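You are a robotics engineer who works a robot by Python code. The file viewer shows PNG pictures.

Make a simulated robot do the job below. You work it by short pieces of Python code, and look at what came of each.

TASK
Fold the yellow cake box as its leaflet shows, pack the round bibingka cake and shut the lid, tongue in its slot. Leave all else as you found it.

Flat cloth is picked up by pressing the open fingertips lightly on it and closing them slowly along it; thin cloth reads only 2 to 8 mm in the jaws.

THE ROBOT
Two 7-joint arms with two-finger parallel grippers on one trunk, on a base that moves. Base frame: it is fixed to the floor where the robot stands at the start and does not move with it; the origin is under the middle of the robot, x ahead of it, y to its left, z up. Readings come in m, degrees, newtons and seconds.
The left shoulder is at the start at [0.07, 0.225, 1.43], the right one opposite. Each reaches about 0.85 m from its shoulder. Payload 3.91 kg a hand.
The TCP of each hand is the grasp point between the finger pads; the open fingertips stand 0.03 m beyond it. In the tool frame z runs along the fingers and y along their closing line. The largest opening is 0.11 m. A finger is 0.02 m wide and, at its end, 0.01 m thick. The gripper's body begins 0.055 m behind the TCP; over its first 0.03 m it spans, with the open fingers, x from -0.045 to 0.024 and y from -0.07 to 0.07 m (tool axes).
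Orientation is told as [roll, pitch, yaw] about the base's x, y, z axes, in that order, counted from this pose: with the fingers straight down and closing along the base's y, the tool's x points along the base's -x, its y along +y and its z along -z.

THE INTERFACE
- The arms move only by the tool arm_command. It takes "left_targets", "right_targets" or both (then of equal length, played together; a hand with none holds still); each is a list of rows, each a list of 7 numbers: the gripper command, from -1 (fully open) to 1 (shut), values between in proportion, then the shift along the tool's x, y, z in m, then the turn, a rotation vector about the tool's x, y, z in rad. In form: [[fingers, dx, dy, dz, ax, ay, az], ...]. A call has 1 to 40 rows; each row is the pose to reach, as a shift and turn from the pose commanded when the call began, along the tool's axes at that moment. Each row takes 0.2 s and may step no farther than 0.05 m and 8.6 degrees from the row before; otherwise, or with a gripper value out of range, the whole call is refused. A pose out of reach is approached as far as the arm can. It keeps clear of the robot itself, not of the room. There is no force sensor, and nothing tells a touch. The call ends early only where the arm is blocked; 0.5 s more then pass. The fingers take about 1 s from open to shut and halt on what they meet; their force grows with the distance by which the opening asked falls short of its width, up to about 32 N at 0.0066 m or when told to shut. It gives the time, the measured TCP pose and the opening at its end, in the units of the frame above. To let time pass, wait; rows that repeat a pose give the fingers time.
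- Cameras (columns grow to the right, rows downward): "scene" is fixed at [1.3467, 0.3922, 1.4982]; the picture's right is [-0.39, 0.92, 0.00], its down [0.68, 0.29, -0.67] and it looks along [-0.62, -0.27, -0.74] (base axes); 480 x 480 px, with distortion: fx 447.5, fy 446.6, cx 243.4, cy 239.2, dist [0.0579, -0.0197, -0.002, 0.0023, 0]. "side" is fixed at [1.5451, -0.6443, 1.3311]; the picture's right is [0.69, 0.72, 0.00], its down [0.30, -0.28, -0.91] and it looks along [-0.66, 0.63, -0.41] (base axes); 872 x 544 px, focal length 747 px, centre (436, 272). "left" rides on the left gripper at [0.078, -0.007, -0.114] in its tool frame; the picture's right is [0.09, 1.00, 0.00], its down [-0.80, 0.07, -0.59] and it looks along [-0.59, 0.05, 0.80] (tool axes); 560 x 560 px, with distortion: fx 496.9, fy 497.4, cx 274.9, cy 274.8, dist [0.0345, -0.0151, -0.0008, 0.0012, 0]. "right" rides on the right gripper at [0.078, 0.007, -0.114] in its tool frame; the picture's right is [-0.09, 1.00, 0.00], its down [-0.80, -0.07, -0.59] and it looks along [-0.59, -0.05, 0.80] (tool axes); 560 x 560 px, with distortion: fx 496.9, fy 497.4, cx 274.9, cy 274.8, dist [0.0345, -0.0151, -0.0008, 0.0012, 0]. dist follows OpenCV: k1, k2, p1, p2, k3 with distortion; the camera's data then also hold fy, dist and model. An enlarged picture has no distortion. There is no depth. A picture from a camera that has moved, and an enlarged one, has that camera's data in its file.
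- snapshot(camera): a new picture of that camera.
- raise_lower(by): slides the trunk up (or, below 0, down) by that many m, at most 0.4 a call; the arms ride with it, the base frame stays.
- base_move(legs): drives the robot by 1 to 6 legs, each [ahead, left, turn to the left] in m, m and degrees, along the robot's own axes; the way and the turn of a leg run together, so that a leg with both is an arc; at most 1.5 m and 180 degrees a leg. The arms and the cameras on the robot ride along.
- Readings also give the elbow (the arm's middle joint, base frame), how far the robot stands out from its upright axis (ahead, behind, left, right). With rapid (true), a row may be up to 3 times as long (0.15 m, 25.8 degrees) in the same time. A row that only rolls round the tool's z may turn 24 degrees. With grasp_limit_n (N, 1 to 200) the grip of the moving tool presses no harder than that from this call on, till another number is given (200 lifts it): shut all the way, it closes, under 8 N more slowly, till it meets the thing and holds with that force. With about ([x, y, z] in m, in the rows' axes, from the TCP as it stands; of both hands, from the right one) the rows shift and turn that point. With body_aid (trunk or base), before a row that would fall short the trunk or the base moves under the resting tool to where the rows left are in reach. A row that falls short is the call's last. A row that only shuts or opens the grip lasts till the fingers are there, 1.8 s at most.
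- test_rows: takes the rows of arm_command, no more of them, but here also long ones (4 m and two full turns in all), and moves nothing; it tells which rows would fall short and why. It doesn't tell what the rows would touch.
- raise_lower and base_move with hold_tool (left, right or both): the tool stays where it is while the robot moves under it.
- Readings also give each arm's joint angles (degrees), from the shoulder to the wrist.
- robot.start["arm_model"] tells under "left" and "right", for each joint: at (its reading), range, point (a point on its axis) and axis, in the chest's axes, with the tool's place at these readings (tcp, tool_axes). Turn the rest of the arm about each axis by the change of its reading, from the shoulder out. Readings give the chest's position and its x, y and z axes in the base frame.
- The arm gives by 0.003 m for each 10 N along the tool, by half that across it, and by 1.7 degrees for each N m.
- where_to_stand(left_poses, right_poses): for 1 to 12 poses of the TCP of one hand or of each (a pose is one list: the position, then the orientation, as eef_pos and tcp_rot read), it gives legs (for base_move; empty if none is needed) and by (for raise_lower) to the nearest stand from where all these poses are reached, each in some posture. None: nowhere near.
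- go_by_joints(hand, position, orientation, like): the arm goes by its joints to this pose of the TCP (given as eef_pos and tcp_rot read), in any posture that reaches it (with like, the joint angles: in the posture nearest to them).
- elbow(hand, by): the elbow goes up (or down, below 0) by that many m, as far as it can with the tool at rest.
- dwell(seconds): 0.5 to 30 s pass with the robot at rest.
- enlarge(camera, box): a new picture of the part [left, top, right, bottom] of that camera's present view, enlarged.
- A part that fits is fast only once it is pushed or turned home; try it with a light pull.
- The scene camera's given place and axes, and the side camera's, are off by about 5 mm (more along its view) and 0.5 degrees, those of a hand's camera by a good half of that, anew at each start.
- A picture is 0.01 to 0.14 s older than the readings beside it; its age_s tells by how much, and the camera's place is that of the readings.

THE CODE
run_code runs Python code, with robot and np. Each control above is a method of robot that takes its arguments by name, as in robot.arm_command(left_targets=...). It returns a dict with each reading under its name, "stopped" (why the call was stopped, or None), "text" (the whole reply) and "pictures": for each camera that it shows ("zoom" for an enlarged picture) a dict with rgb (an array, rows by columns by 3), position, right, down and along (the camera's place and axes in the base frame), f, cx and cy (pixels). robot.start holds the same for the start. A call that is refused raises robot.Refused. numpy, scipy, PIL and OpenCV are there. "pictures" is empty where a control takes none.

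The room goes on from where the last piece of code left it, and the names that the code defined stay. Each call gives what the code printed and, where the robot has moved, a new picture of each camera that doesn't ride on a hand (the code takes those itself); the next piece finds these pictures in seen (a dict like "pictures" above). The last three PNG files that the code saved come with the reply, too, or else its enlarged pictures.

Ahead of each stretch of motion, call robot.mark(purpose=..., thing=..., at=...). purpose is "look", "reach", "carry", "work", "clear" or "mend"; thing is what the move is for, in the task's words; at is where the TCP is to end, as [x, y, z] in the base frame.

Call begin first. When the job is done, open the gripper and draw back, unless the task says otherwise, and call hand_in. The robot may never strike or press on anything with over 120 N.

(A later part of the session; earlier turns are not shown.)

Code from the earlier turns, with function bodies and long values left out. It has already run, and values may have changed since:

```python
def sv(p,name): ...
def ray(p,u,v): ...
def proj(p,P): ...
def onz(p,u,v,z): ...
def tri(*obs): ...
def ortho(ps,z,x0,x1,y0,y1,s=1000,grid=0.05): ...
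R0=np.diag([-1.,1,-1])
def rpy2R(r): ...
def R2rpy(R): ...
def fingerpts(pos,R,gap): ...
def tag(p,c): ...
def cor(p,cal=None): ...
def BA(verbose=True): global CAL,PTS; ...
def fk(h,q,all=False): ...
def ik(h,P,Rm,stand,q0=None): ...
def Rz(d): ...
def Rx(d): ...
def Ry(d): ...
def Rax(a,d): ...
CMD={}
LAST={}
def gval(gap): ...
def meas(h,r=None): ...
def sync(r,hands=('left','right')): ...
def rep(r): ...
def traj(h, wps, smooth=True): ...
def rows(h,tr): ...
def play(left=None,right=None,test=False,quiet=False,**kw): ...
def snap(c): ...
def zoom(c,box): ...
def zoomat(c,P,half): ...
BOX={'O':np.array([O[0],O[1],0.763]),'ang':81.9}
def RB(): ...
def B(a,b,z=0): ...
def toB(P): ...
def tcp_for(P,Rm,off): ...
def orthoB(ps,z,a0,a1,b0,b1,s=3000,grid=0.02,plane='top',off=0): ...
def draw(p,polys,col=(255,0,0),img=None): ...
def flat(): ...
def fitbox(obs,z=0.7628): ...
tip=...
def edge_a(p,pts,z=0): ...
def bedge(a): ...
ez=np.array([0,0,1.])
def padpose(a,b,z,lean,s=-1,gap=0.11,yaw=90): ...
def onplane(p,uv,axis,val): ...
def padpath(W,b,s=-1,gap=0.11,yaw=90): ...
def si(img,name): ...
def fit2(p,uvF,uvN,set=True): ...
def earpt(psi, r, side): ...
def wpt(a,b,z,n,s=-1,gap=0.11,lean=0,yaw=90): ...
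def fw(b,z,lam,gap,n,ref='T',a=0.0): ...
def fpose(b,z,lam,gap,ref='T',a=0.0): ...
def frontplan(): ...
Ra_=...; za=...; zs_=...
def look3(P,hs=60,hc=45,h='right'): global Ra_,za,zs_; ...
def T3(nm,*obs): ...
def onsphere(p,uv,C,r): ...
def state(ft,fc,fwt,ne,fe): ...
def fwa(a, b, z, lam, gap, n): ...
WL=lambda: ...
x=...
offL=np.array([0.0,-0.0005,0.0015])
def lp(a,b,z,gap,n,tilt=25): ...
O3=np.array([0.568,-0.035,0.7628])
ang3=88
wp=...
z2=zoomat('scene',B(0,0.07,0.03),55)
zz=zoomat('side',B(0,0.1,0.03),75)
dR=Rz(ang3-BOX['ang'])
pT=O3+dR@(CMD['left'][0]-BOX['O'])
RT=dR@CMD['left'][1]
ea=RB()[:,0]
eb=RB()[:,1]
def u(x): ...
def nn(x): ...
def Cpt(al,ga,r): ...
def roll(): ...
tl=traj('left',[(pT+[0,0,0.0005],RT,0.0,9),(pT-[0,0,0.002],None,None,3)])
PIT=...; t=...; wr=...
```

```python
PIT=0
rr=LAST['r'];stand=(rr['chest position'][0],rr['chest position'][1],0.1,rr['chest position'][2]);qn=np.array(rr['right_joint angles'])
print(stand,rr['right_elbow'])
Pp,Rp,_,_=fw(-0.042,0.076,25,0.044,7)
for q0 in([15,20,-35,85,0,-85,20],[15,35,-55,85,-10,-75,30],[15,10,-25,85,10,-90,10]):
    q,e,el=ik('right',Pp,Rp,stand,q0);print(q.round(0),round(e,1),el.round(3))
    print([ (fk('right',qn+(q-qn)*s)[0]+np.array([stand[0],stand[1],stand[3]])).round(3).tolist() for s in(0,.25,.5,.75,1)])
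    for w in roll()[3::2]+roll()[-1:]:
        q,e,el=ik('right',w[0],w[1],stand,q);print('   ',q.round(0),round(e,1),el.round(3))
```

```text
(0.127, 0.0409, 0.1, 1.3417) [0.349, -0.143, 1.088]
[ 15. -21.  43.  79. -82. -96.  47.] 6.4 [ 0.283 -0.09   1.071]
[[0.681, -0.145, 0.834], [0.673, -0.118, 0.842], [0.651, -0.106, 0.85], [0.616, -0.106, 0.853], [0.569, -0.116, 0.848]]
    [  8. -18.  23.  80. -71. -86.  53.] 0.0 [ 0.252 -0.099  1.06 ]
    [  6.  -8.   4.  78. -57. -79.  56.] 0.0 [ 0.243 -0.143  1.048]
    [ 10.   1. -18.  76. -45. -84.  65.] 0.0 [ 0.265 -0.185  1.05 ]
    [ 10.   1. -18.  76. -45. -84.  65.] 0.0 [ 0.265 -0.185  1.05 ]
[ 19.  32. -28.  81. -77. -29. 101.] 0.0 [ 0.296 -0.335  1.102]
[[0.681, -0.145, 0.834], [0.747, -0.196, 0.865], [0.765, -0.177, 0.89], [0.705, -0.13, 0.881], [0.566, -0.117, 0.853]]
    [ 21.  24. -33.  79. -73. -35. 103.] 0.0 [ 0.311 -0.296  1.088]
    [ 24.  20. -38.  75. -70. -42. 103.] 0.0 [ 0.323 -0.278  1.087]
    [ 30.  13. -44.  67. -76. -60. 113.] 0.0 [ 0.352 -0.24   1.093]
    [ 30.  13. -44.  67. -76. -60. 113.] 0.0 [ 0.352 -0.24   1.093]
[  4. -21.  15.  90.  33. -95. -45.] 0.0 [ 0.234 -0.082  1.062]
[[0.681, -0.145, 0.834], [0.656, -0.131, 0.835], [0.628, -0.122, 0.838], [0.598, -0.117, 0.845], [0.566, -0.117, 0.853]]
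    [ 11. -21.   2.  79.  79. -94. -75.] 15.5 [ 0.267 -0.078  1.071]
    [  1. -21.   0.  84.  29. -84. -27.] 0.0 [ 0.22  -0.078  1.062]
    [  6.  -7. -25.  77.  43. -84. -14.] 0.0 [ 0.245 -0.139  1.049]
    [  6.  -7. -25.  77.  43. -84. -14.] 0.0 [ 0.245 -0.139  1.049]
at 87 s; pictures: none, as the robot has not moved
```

```python
LAM=12
def roll():
    w=[]
    for al,ga in[(55,55),(66,60),(77,64),(86,69)]:
        c=Cpt(al,ga,0.038);w.append(fw(c[0],c[1],LAM,0.04,2))
    c=Cpt(88,90,0.030);w.append(fw(c[0],c[1],LAM,0.039,3,'P'))
    c=Cpt(89,120,0.030);w.append(fw(c[0],c[1],LAM-3,0.035,3,'P'))
    c=Cpt(90,150,0.029);w.append(fw(c[0],c[1],4,0.0235,3,'P'))
    c=Cpt(90,180,0.028);w.append(fw(c[0],c[1],0,0.009,3,'P'))
    return w
ok=None
for LAM,PIT in((12,0),(12,-6),(12,5),(8,0),(8,-6)):
    p=CMD['right'][0]
    wr=[(p+[0.003,0,0.025],None,0.036,7),fw(-0.042,0.076,LAM,0.04,7)]
    trr=traj('right',wr+roll())
    print(LAM,PIT);t=play(tl,trr,test=True)
    if 'every row' in t['text']: ok=1;break
```

```text
12 0
TEST right hand would fall short: row 17, 18, 19, 20, 21, 22, 23, 24, 25, 26, 27, 28, 29, 30, 31 (row 17: the arm would meet the robot's body; short by 0.009 m and 0.0 degrees; another posture of the arm reaches the last pose; with body_aid the robot looks for a place from which the rows are in reach)
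12 -6
TEST every row is in reach
at 87 s; pictures: scene, side
```

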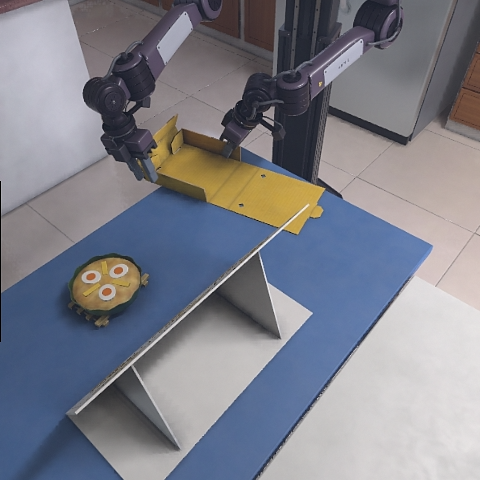

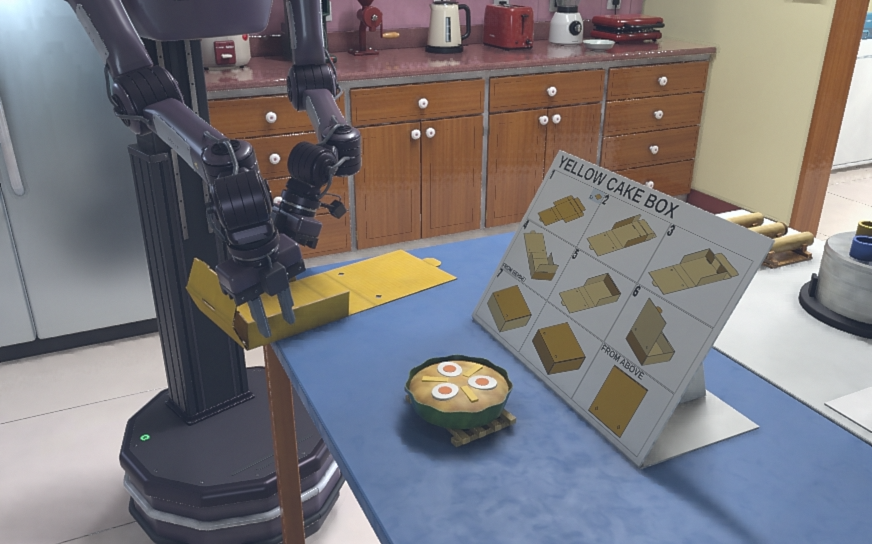

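```python
robot.mark(purpose='carry',thing='yellow cake box (back onto the table)',at=pT.tolist())
r=play(tl,traj('right',wr))
look3(B(0,0.06,0.035),hs=70,hc=55);si(draw(zs_,WL()),'c.png')
```

```text
t 91.9 stopped None base [0.1238, 0.0402, 0.1] chest z 1.3415
  left [0.4866 0.1152 0.7961] [0.0, -25.0, -92.2] gap 0.0022 dev mm [-0.8 -0.2  1.6] deg [-0.  -0.  -0.2] q [-2, 8, -9, 86, -72, -56, -13]
  right [ 0.5633 -0.1106  0.8621] [12.0, -6.1, -3.1] gap 0.0396 dev mm [-1.4 -1.  -0.7] deg [-0.1 -0.2  0.1] q [2, -9, 14, 93, -71, -86, 60]
  | left joints allow a turn about the tool's z of: [230.0, -70.0]
  | right joints allow a turn about the tool's z of: [10.0, -250.0]
at 92 s; pictures: scene, side, b.png, a.png, c.png
```

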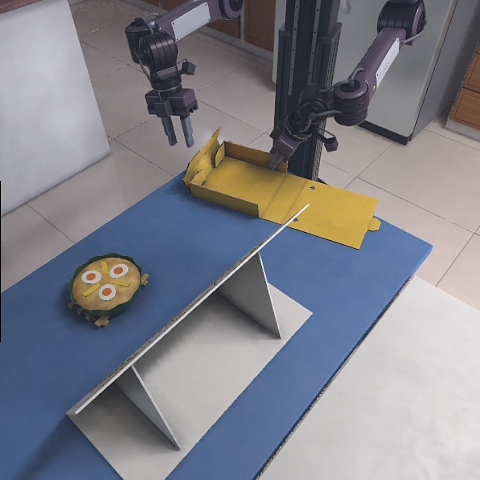

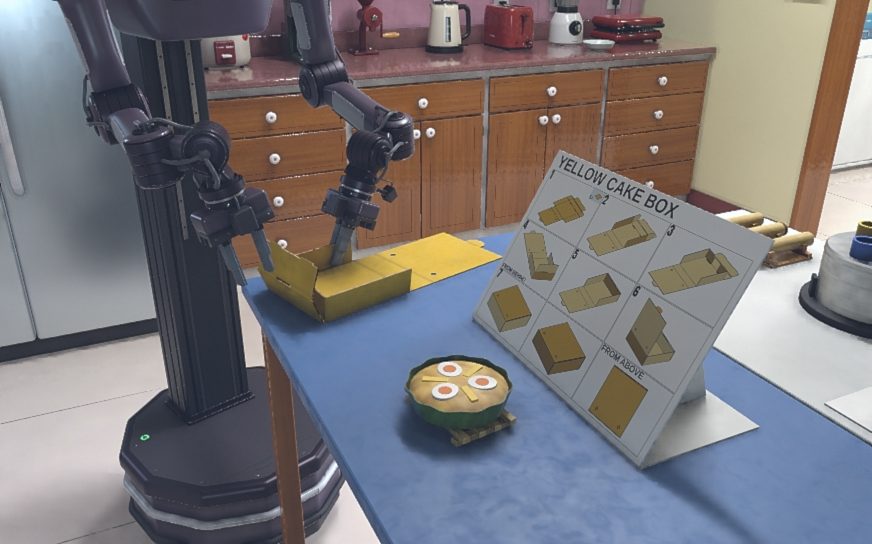

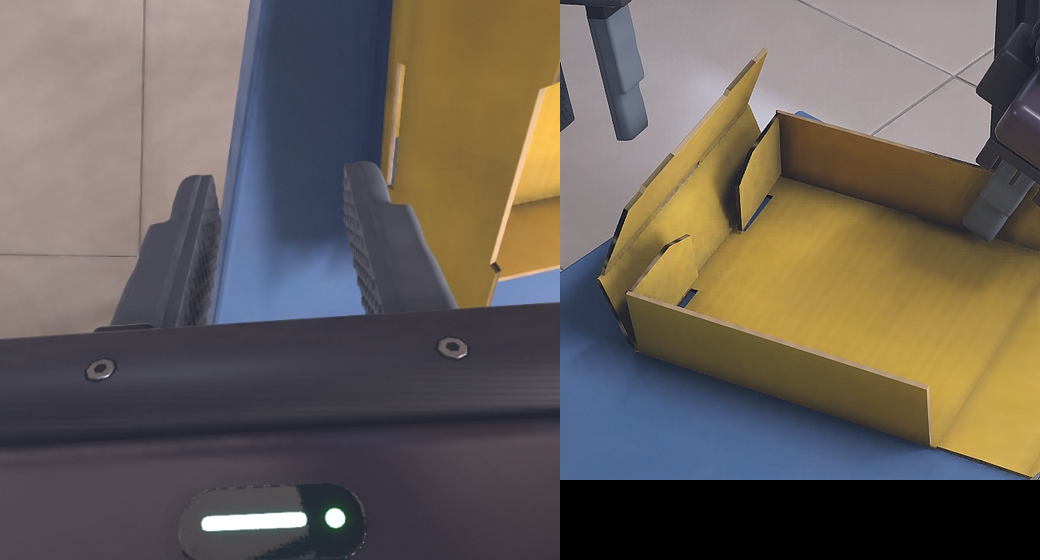

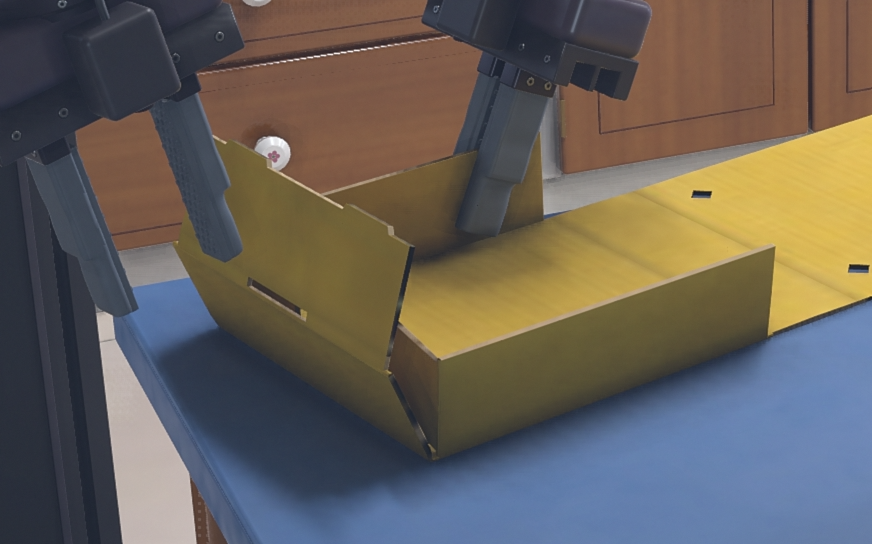

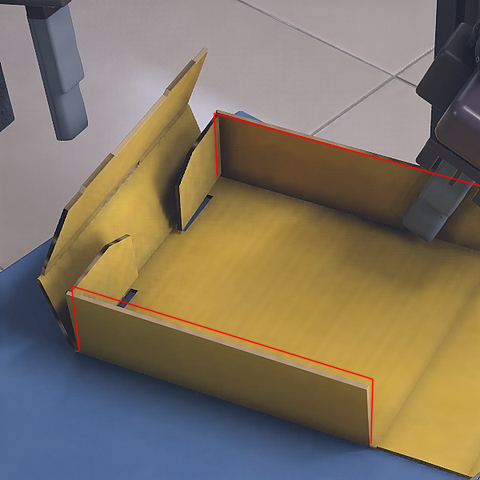

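```python
A=T3('flap far corner',(zs_,(66,210)),(za,(411,246)),(Ra_,(494,266)))
Bq=T3('front wall top far',(zs_,(40,281)),(za,(389,373)))
Cq=T3('slot near end',(Ra_,(401,64)),(za,(250,282)))
T3('far wall top',(zs_,(68,294)),(za,(439,359)));T3('far wall rear top',(zs_,(368,387)),(za,(773,246)))
T3('far wall bottom',(zs_,(77,351)),(za,(436,457)))
print(onplane(zs_,(213,196),2,0),onplane(zs_,(135,290),2,0))
print('wall',np.degrees(np.arctan2(Bq[2]+0.0008,-(Bq[1]+0.003))),'flap',np.degrees(np.arctan2(A[2]-Cq[2],-(A[1]-Cq[1]))),Cpt(55,55,0.046),Cpt(55,55,0.038))
```

```text
flap far corner [0.0583 0.004  0.08  ] [0.0164, 0.0072, 0.0138]
front wall top far [ 0.0853 -0.0196  0.0439] [0.0009, 0.0009]
slot near end [-0.0249 -0.0197  0.0463] [0.001, 0.001]
far wall top [0.0906 0.0009 0.0457] [0.0006, 0.0006]
far wall rear top [0.0917 0.1763 0.0459] [0.0002, 0.0002]
far wall bottom [ 0.0861 -0.0009 -0.0002] [0.0003, 0.0003]
[-0.0676  0.0063  0.    ] [0.0278 0.0043 0.    ]
wall 69.64178235950259 flap 125.2369849173684 [-0.0167  0.0881] [-0.0194  0.0806]
at 92 s; pictures: none, as the robot has not moved
```

```python
A=T3('flap far corner',(za,(411,246)),(Ra_,(494,266)))
print(onplane(za,(411,246),0,0.08),onplane(zs_,(66,210),0,0.08),onplane(Ra_,(494,266),0,0.08),onplane(zs_,(206,48),0,-0.08))
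print(onplane(za,(344,206),0,0.029),onplane(za,(250,282),0,-0.024),onplane(za,(304,319),0,0.024),onplane(za,(389,373),0,0.0875))
for al,ga in[(69,40),(69,50),(69,55)]: print(al,ga,Cpt(al,ga,0.046),Cpt(al,ga,0.0))
```

```text
flap far corner [0.0491 0.0147 0.0764] [0.0026, 0.0026]
[ 0.08   -0.0025  0.094 ] [ 0.08   -0.0011  0.0931] [0.08   0.0366 0.0459] [-0.08   -0.      0.0943]
[ 0.029  -0.0017  0.0948] [-0.024  -0.0192  0.0472] [ 0.024  -0.0219  0.0476] [ 0.0875 -0.0214  0.0461]
69 40 [-0.0065  0.0939] [-0.0214  0.0504]
69 50 [0.0015 0.0908] [-0.0208  0.0506]
69 55 [0.0052 0.0888] [-0.0205  0.0506]
at 92 s; pictures: none, as the robot has not moved
```

```python
offR=np.array([-0.0014,-0.001,0.0])
w=[]
for (al,ga),n in zip([(68,46),(78,53),(86,60),(87.5,75)],[4,2,2,2]):
    c=Cpt(al,ga,0.038);w.append(fw(c[0],c[1],LAM,0.04,n))
c=Cpt(88,92,0.030);w.append(fw(c[0],c[1]-0.001,LAM,0.039,3,'P'))
tr_=traj('right',w)
t=play(right=tr_,test=True)
if 'every row' in t['text']:
    robot.mark(purpose='work',thing='inner flap of the front wall',at=roll()[-1][0].tolist())
    r=play(right=tr_);print(tip('right',1),tip('right',-1))
    look3(B(0,0.02,0.035),hs=55,hc=36)
```

```text
TEST every row is in reach
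t 94.8 stopped None base [0.1238, 0.0402, 0.1] chest z 1.3415
  left [0.4866 0.1153 0.7961] [0.1, -24.9, -92.1] gap 0.0022 dev mm [-0.8 -0.1  1.6] deg [ 0.1 -0.1 -0.1] q [-2, 8, -9, 86, -72, -56, -13]
  right [ 0.566  -0.0308  0.8403] [12.1, -6.0, -3.1] gap 0.0394 dev mm [-1.4 -1.   0.1] deg [ 0.  -0.1  0.2] q [3, 0, -9, 88, -55, -77, 66]
  | right joints allow a turn about the tool's z of: [90.0, -340.0]
[0.001  0.0296 0.0524] [ 0.0011 -0.0089  0.0442]
at 95 s; pictures: scene, side, b.png, a.png
```

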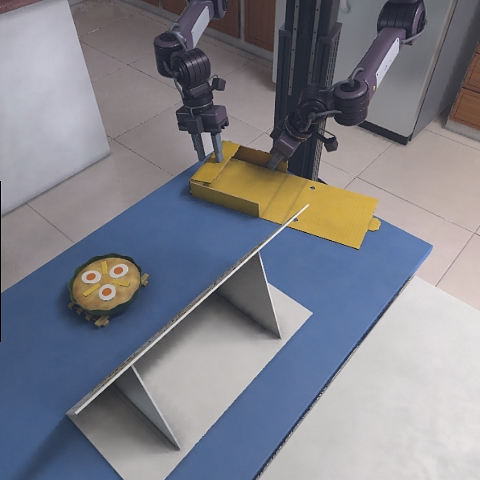

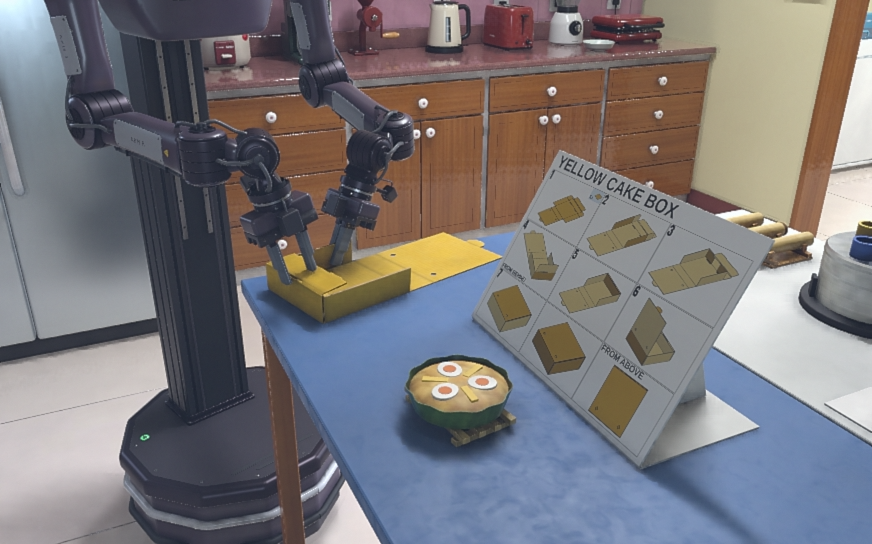

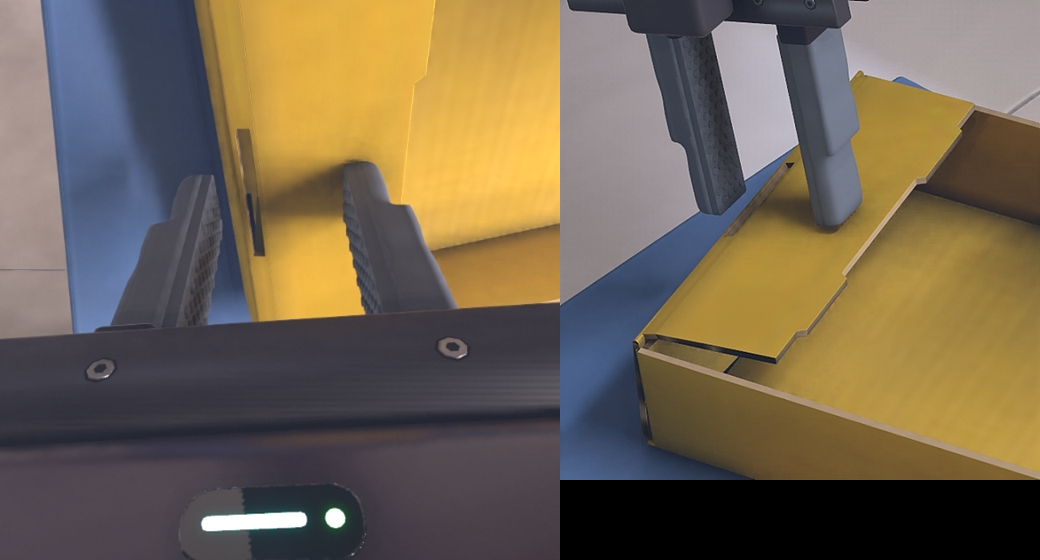

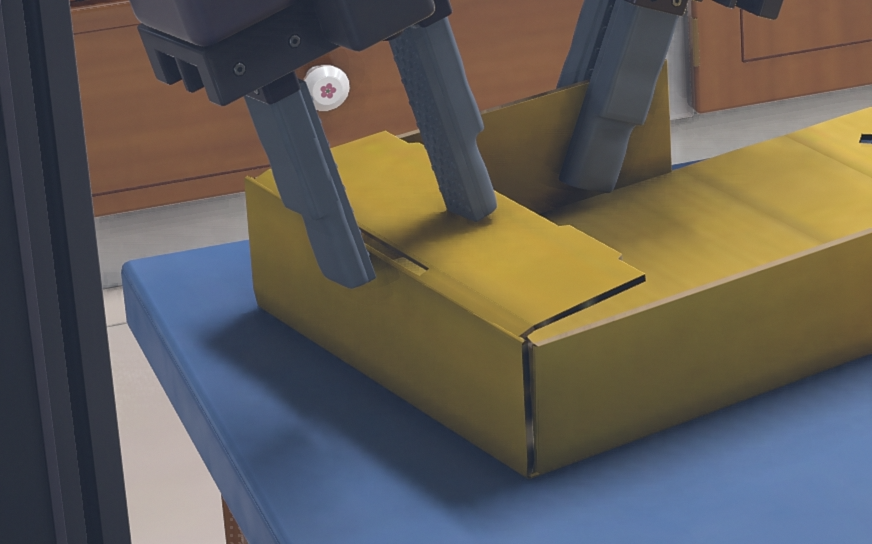

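```python
T3('far wall top',(zs_,(80,349)),(za,(534,346)));T3('flap far corner',(zs_,(217,359)),(za,(645,276)));T3('front wall top far',(zs_,(75,343)),(za,(526,341)))
T3('slot near',(Ra_,(243,129)),(zs_,(231,163)))
w=[]
c=Cpt(89,120,0.030);w.append(fw(c[0],c[1]-0.001,LAM-3,0.0355,4,'P'))
tr_=traj('right',w)
r=play(right=tr_);print(tip('right',1),tip('right',-1),c)
d_=meas('right')[0]-CMD['right'][0]
if d_[2]<0.004:
    c=Cpt(90,148,0.029);r=play(right=traj('right',[fw(c[0]-0.0005,c[1]-0.001,4,0.0245,4,'P')]));print(tip('right',1),tip('right',-1),c)
look3(B(0,0.02,0.035),hs=55,hc=36)
```

```text
far wall top [0.088  0.0006 0.0462] [0.0, 0.0]
flap far corner [0.0792 0.0506 0.0525] [0.0, 0.0]
front wall top far [ 0.0873 -0.0016  0.0481] [0.0003, 0.0003]
slot near [-0.0254  0.0007  0.0486] [0.0007, 0.0007]
t 95.9 stopped None base [0.1237, 0.0402, 0.1] chest z 1.3425
  left [0.4866 0.1153 0.7961] [0.0, -24.9, -92.1] gap 0.0022 dev mm [-0.8 -0.1  1.6] deg [ 0.1 -0.  -0.1] q [-2, 8, -9, 86, -72, -56, -13]
  right [ 0.5664 -0.0275  0.8283] [9.6, -5.9, -2.9] gap 0.0363 dev mm [-1.   0.6  2.4] deg [ 0.5 -0.   0.1] q [4, 3, -14, 86, -50, -76, 66]
  | right joints allow a turn about the tool's z of: [130.0, -340.0]
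[0.0012 0.0303 0.0391] [ 0.0013 -0.0055  0.0331] [0.0281 0.0368]
t 97.1 stopped None base [0.1238, 0.0402, 0.1] chest z 1.3425
  left [0.4866 0.1152 0.7961] [-0.2, -25.1, -92.1] gap 0.0022 dev mm [-0.8 -0.2  1.6] deg [-0.1  0.2 -0.2] q [-2, 8, -9, 85, -72, -56, -13]
  right [ 0.5656 -0.029   0.8185] [4.4, -6.1, -2.7] gap 0.0233 dev mm [-1.8  0.6  2.3] deg [ 0.4 -0.1 -0.2] q [6, 6, -21, 84, -44, -77, 68]
  | right joints allow a turn about the tool's z of: [160.0, -340.0]
[0.0006 0.0198 0.0268] [ 0.0006 -0.0034  0.0251] [0.0192 0.0249]
at 97 s; pictures: scene, side, b.png, a.png
```

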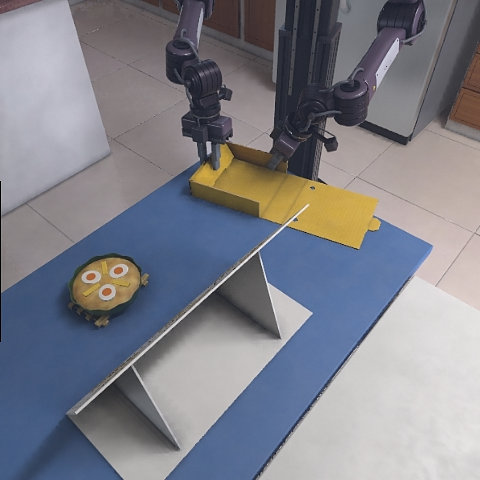

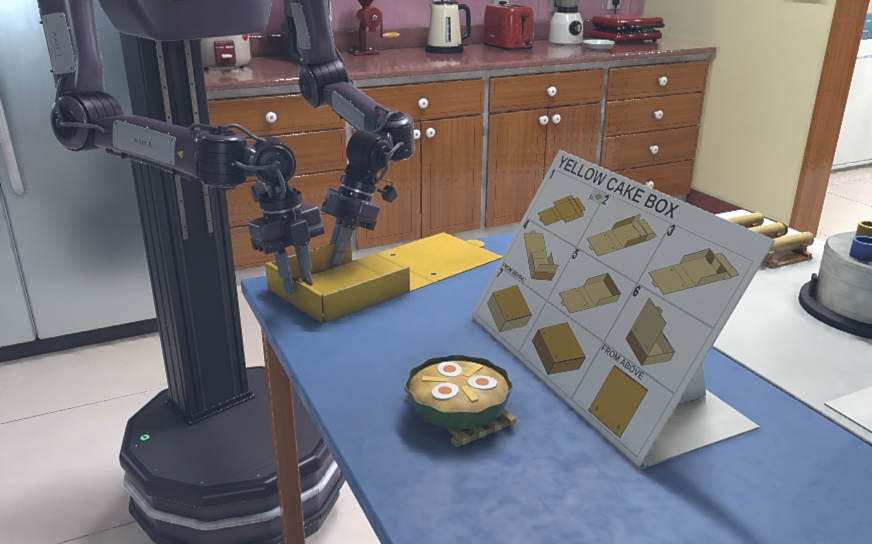

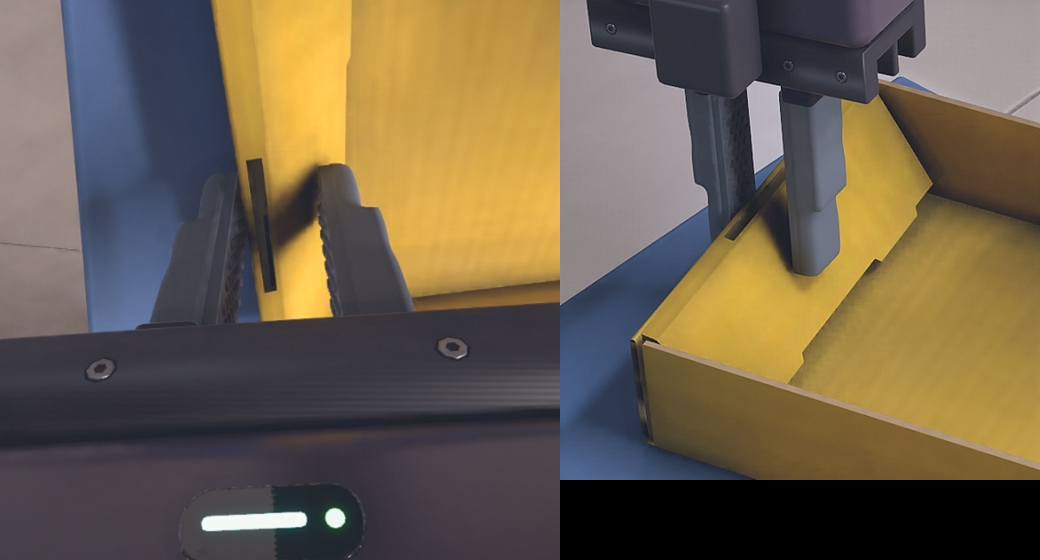

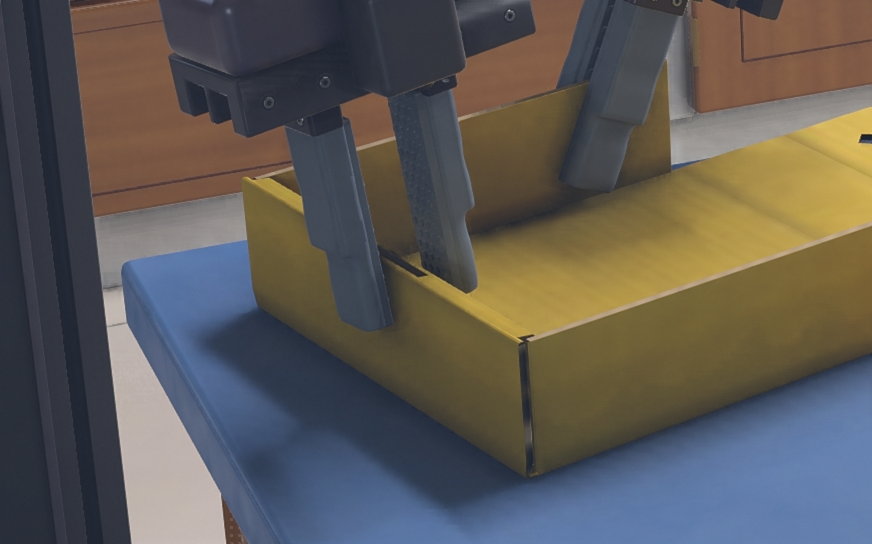

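```python
w=[fw(0.0115,0.018,1,0.016,3,'P'),fw(0.0042,0.0155,0,0.0084,3,'P')]
w.append((w[-1][0],None,0.0,1));w.append((None,None,0.0,2))
r=play(right=traj('right',w));print(tip('right',1),tip('right',-1))
look3(B(0,0.02,0.025),hs=55,hc=30)
```

```text
t 98.9 stopped None base [0.1238, 0.0402, 0.1] chest z 1.3414
  left [0.4864 0.1152 0.7961] [0.0, -25.0, -92.1] gap 0.0022 dev mm [-1.  -0.2  1.6] deg [-0.  -0.  -0.1] q [-2, 8, -9, 85, -72, -56, -13]
  right [ 0.566  -0.0298  0.815 ] [1.4, -6.1, -2.3] gap 0.018 dev mm [-1.2  4.1  6.2] deg [ 1.4 -0.2 -0.2] q [8, 7, -25, 83, -42, -78, 68]
  | right joints allow a turn about the tool's z of: [180.0, -340.0]
[0.001  0.0148 0.0226] [ 0.001  -0.0032  0.0222]
at 99 s; pictures: scene, side, b.png, a.png
```

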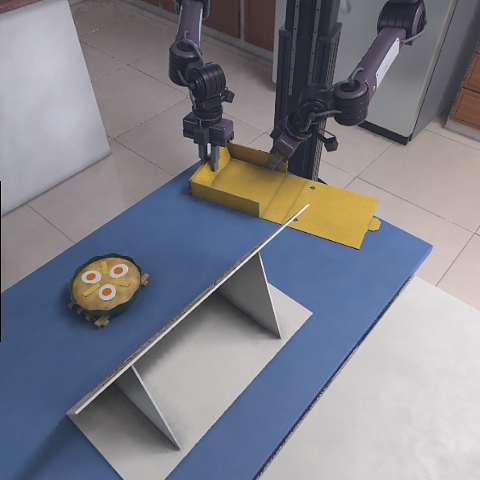

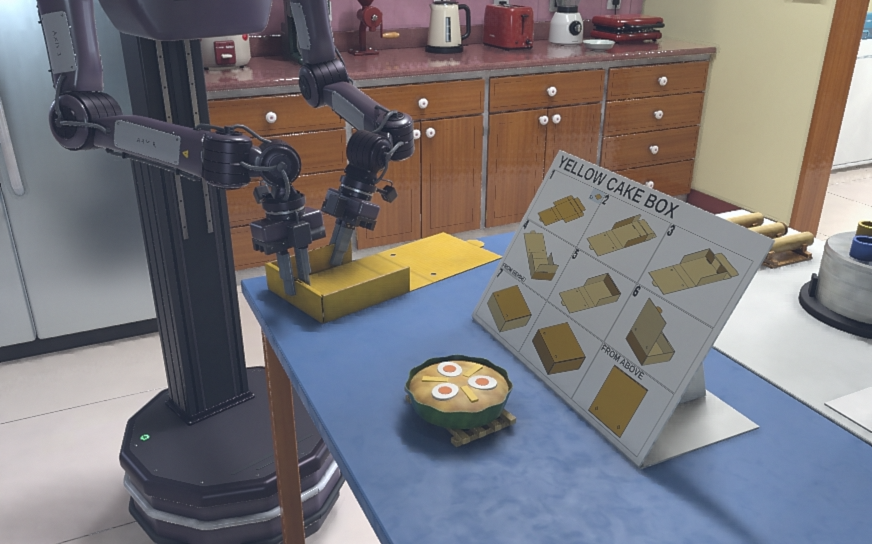

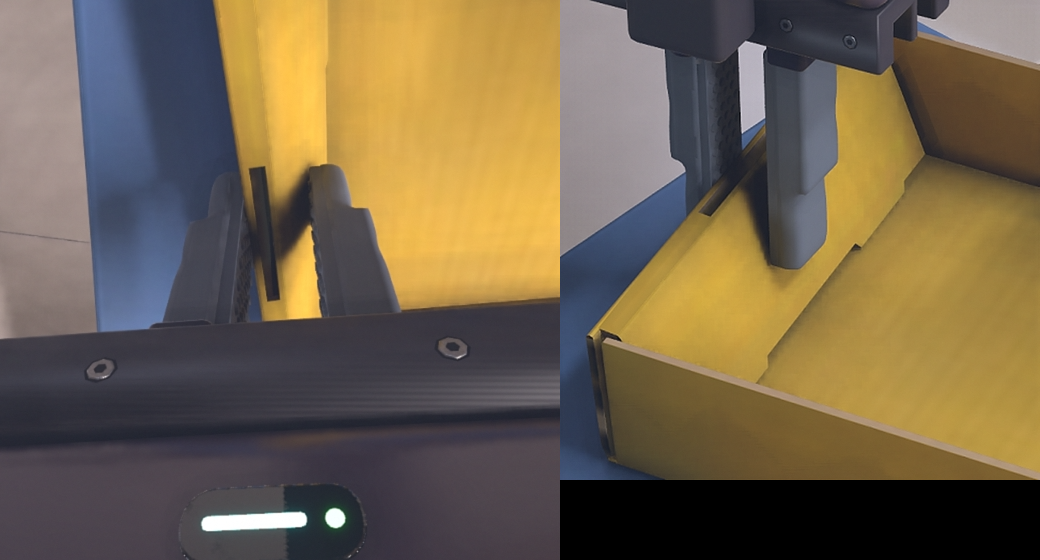

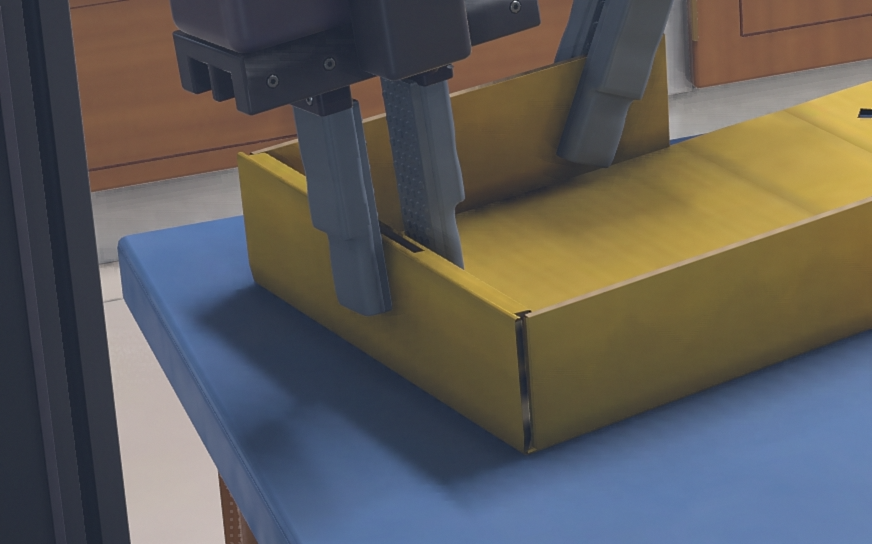

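```python
p=CMD['right'][0].copy()
r=play(right=traj('right',[(p+0.0085*ez+0.001*eb,None,0.0,4),(None,None,0.0,2)]));print(tip('right',1),tip('right',-1))
look3(B(0,0.02,0.025),hs=55,hc=30)
```

```text
t 100.2 stopped None base [0.1238, 0.0402, 0.1] chest z 1.3407
  left [0.4865 0.1149 0.7965] [-0.1, -25.7, -92.1] gap 0.0022 dev mm [-0.9 -0.5  2. ] deg [-0.7  0.1 -0.1] q [-2, 8, -9, 86, -72, -55, -13]
  right [ 0.5653 -0.031   0.8169] [1.1, -6.2, -2.5] gap 0.0178 dev mm [-2.   1.9 -0.4] deg [ 1.1 -0.2 -0.4] q [8, 7, -24, 84, -42, -79, 68]
  | right joints allow a turn about the tool's z of: [190.0, -340.0]
[0.0005 0.0133 0.0245] [ 0.0003 -0.0044  0.0241]
at 100 s; pictures: scene, side, b.png, a.png
```

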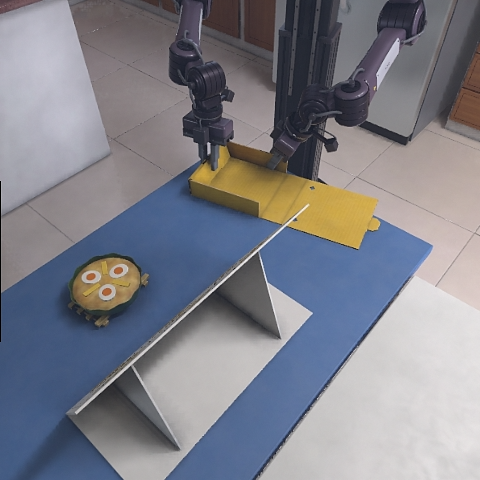

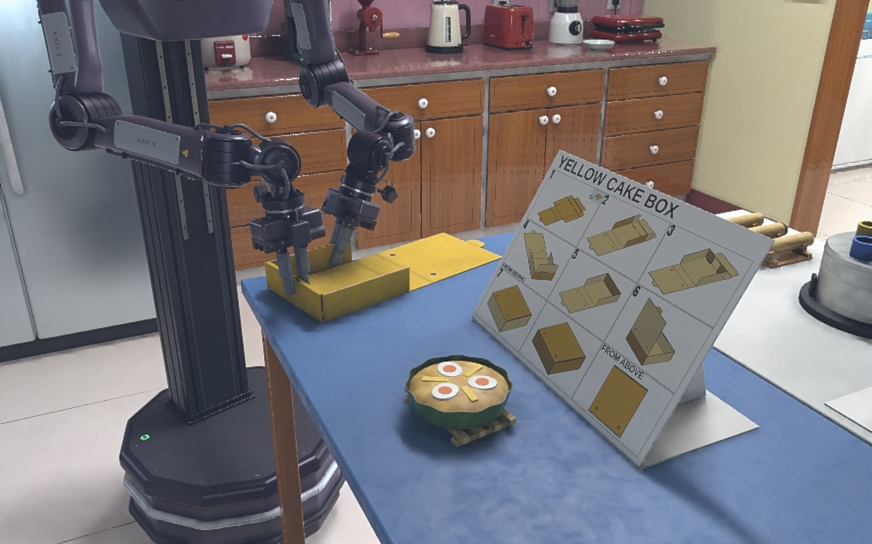

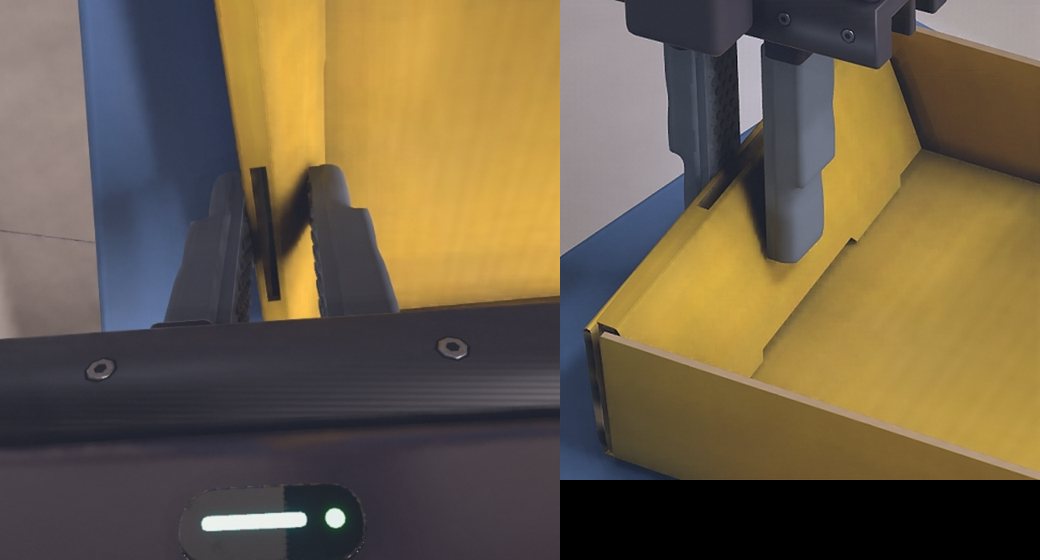

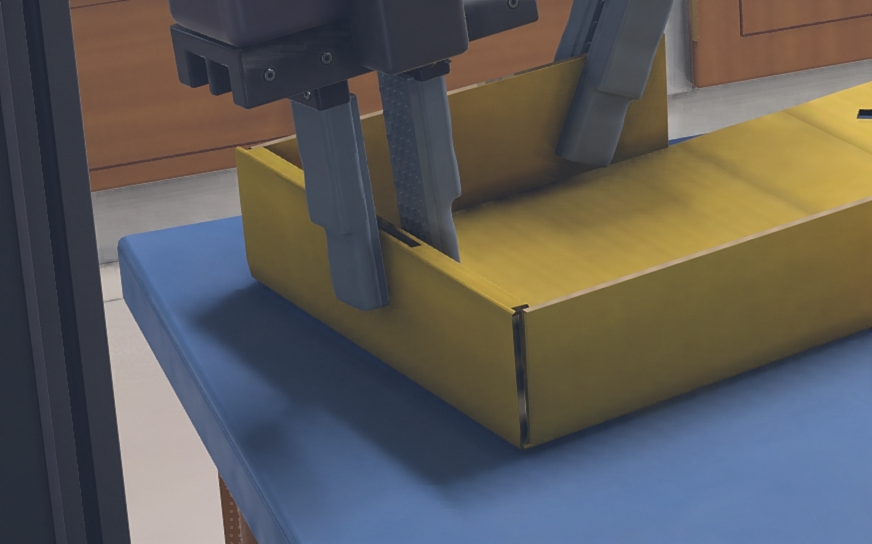

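```python
offR=np.array([-0.0014,-0.0005,0.0])
w=[fw(0.016,0.0215,0,0.021,1,'P'),fw(0.0255,0.0215,0,0.031,3,'P'),fw(0.0255,0.012,0,0.031,4,'P'),fw(0.0255,0.012,0,0.031,1,'P')]
r=play(right=traj('right',w));print(tip('right',1),tip('right',-1))
look3(B(0,0.02,0.025),hs=55,hc=30)
```

```text
t 102.1 stopped None base [0.1238, 0.0402, 0.1] chest z 1.3407
  left [0.4866 0.1151 0.7961] [0.0, -25.0, -92.0] gap 0.0022 dev mm [-0.8 -0.3  1.6] deg [-0. -0. -0.] q [-3, 8, -9, 86, -72, -56, -13]
  right [ 0.5663 -0.0238  0.807 ] [0.1, -5.8, -1.9] gap 0.0309 dev mm [-1.3  0.6  1.7] deg [0.1 0.2 0.1] q [9, 7, -28, 81, -40, -78, 68]
  | right joints allow a turn about the tool's z of: [170.0, -340.0]
[0.0009 0.0266 0.0144] [ 0.001  -0.0043  0.0143]
at 102 s; pictures: scene, side, b.png, a.png
```

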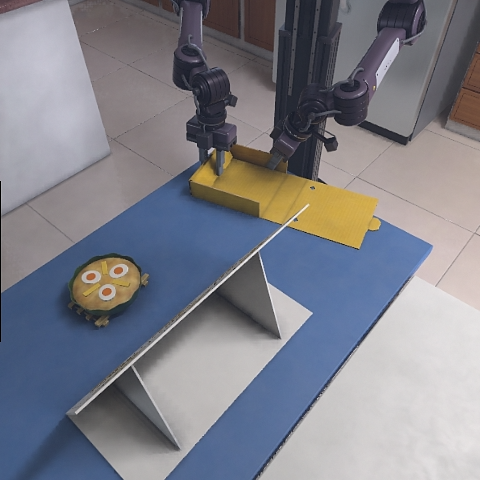

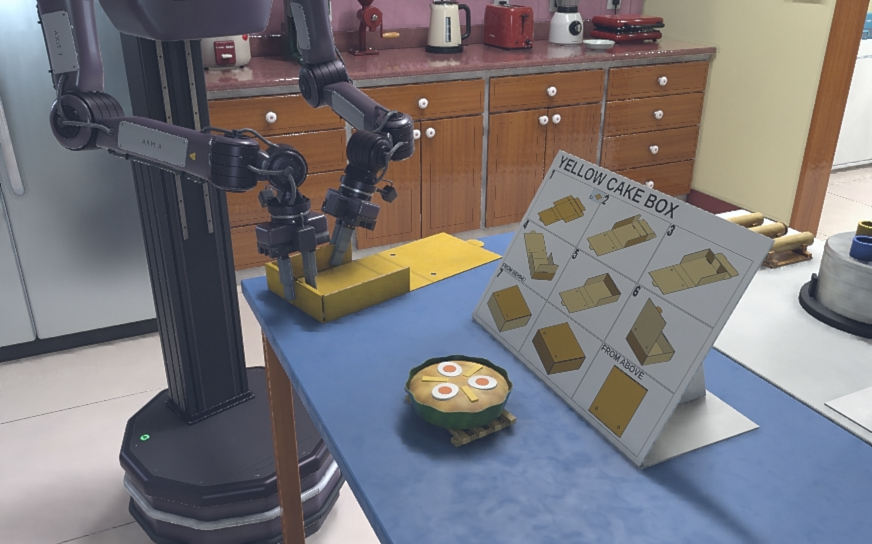

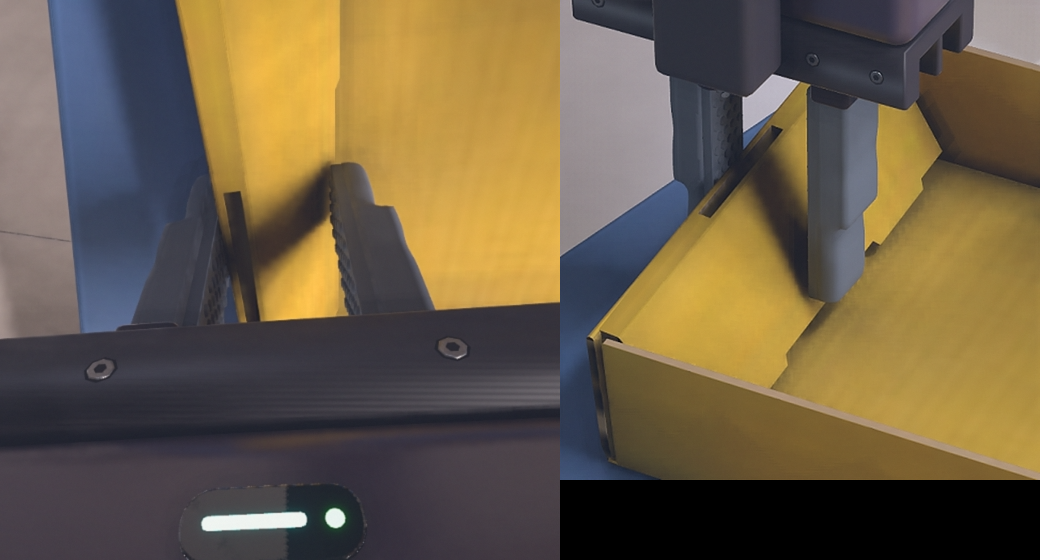

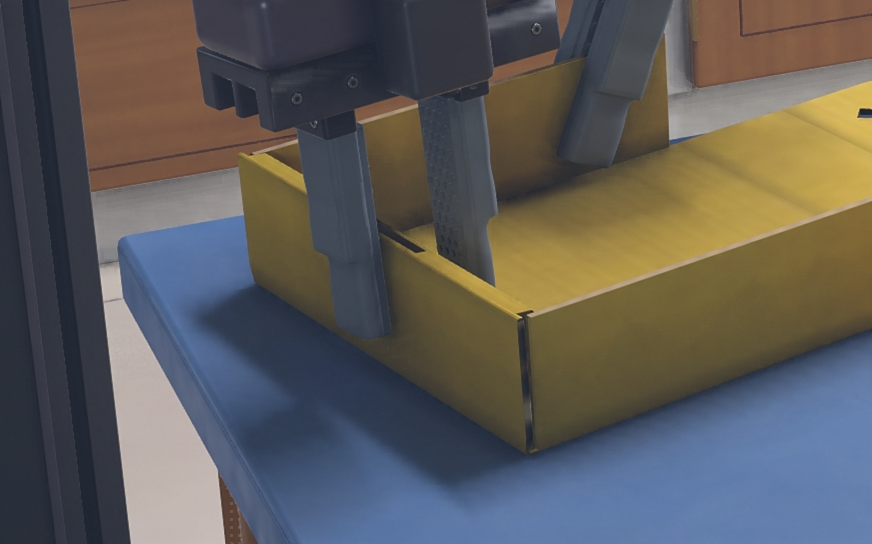

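```python
w=[fw(0.0205,0.0085,0,0.025,3,'P')]
P_,R_=fpose(0.012,0.0085,0,0.017,'P');w.append((P_-offR,R_,0.0,2));w.append((None,None,0.0,2))
r=play(right=traj('right',w,smooth=False));print(tip('right',1),tip('right',-1))
look3(B(0,0.02,0.025),hs=55,hc=30)
```

```text
t 103.6 stopped None base [0.1238, 0.0402, 0.1] chest z 1.3408
  left [0.4864 0.1152 0.7961] [0.0, -25.0, -92.2] gap 0.0022 dev mm [-1.  -0.2  1.6] deg [-0.  -0.  -0.2] q [-2, 8, -9, 86, -72, -56, -13]
  right [ 0.5653 -0.0287  0.8029] [1.2, -5.9, -2.5] gap 0.0193 dev mm [-2.1  2.2  1.1] deg [ 1.2  0.1 -0.4] q [8, 8, -27, 81, -40, -76, 68]
  | right joints allow a turn about the tool's z of: [170.0, -340.0]
[0.0002 0.0165 0.0105] [ 0.0001 -0.0028  0.0101]
at 104 s; pictures: scene, side, b.png, a.png
```

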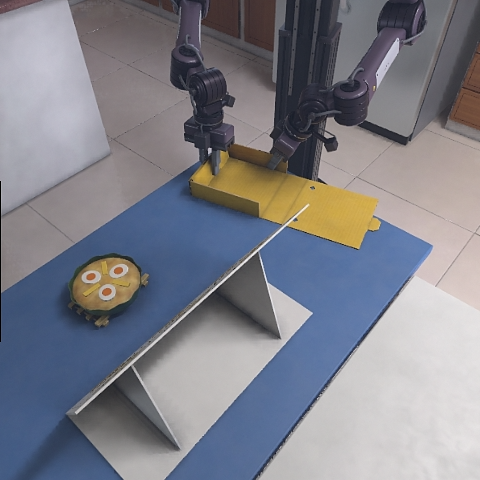

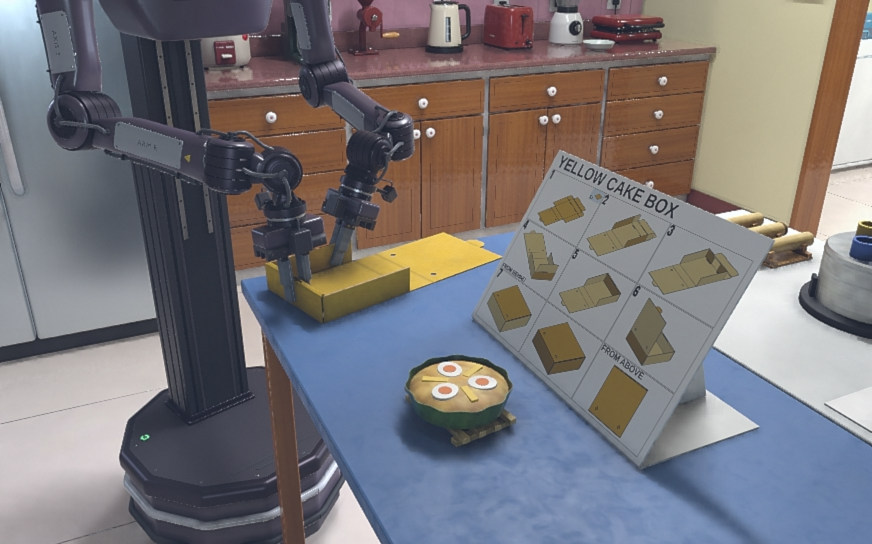

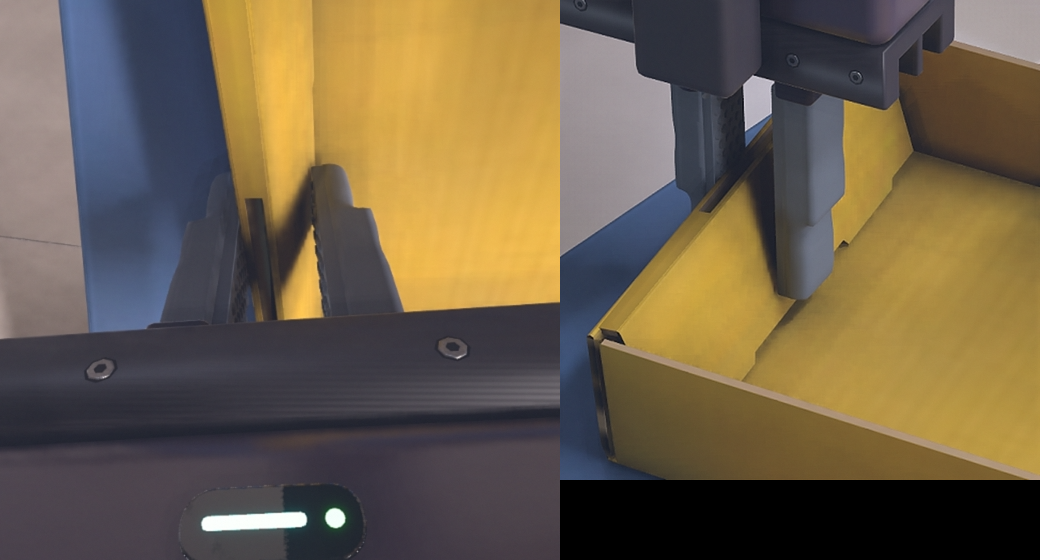

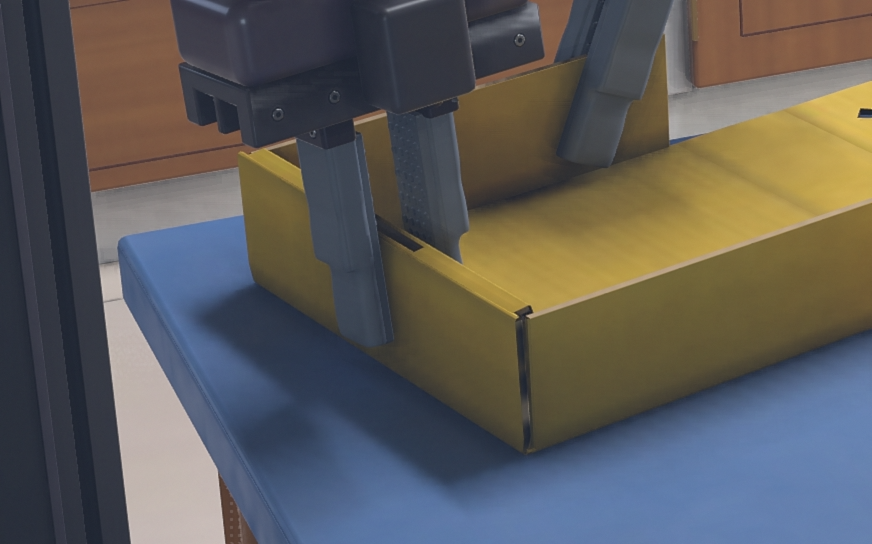

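```python
P_,R_=fpose(-0.0045,0.0085,10,0.014,'Q')
r=play(right=traj('right',[(P_-offR,R_,0.0,5),(None,None,0.0,1)]));print(tip('right',1),tip('right',-1))
look3(B(0,0.02,0.025),hs=55,hc=30)
```

```text
t 105.6 stopped None base [0.1237, 0.0402, 0.1] chest z 1.3416
  left [0.4865 0.115  0.7961] [-0.1, -25.0, -92.2] gap 0.0022 dev mm [-0.9 -0.4  1.6] deg [ 0.   0.1 -0.2] q [-2, 8, -9, 86, -72, -56, -13]
  right [ 0.5659 -0.0373  0.8035] [9.0, -5.8, -3.0] gap 0.0137 dev mm [-1.2  0.   1. ] deg [-1.   0.2 -0.1] q [5, 6, -18, 82, -46, -71, 66]
  | right joints allow a turn about the tool's z of: [110.0, -340.0]
[0.0011 0.009  0.0123] [ 0.001  -0.0045  0.0102]
at 106 s; pictures: scene, side, b.png, a.png
```

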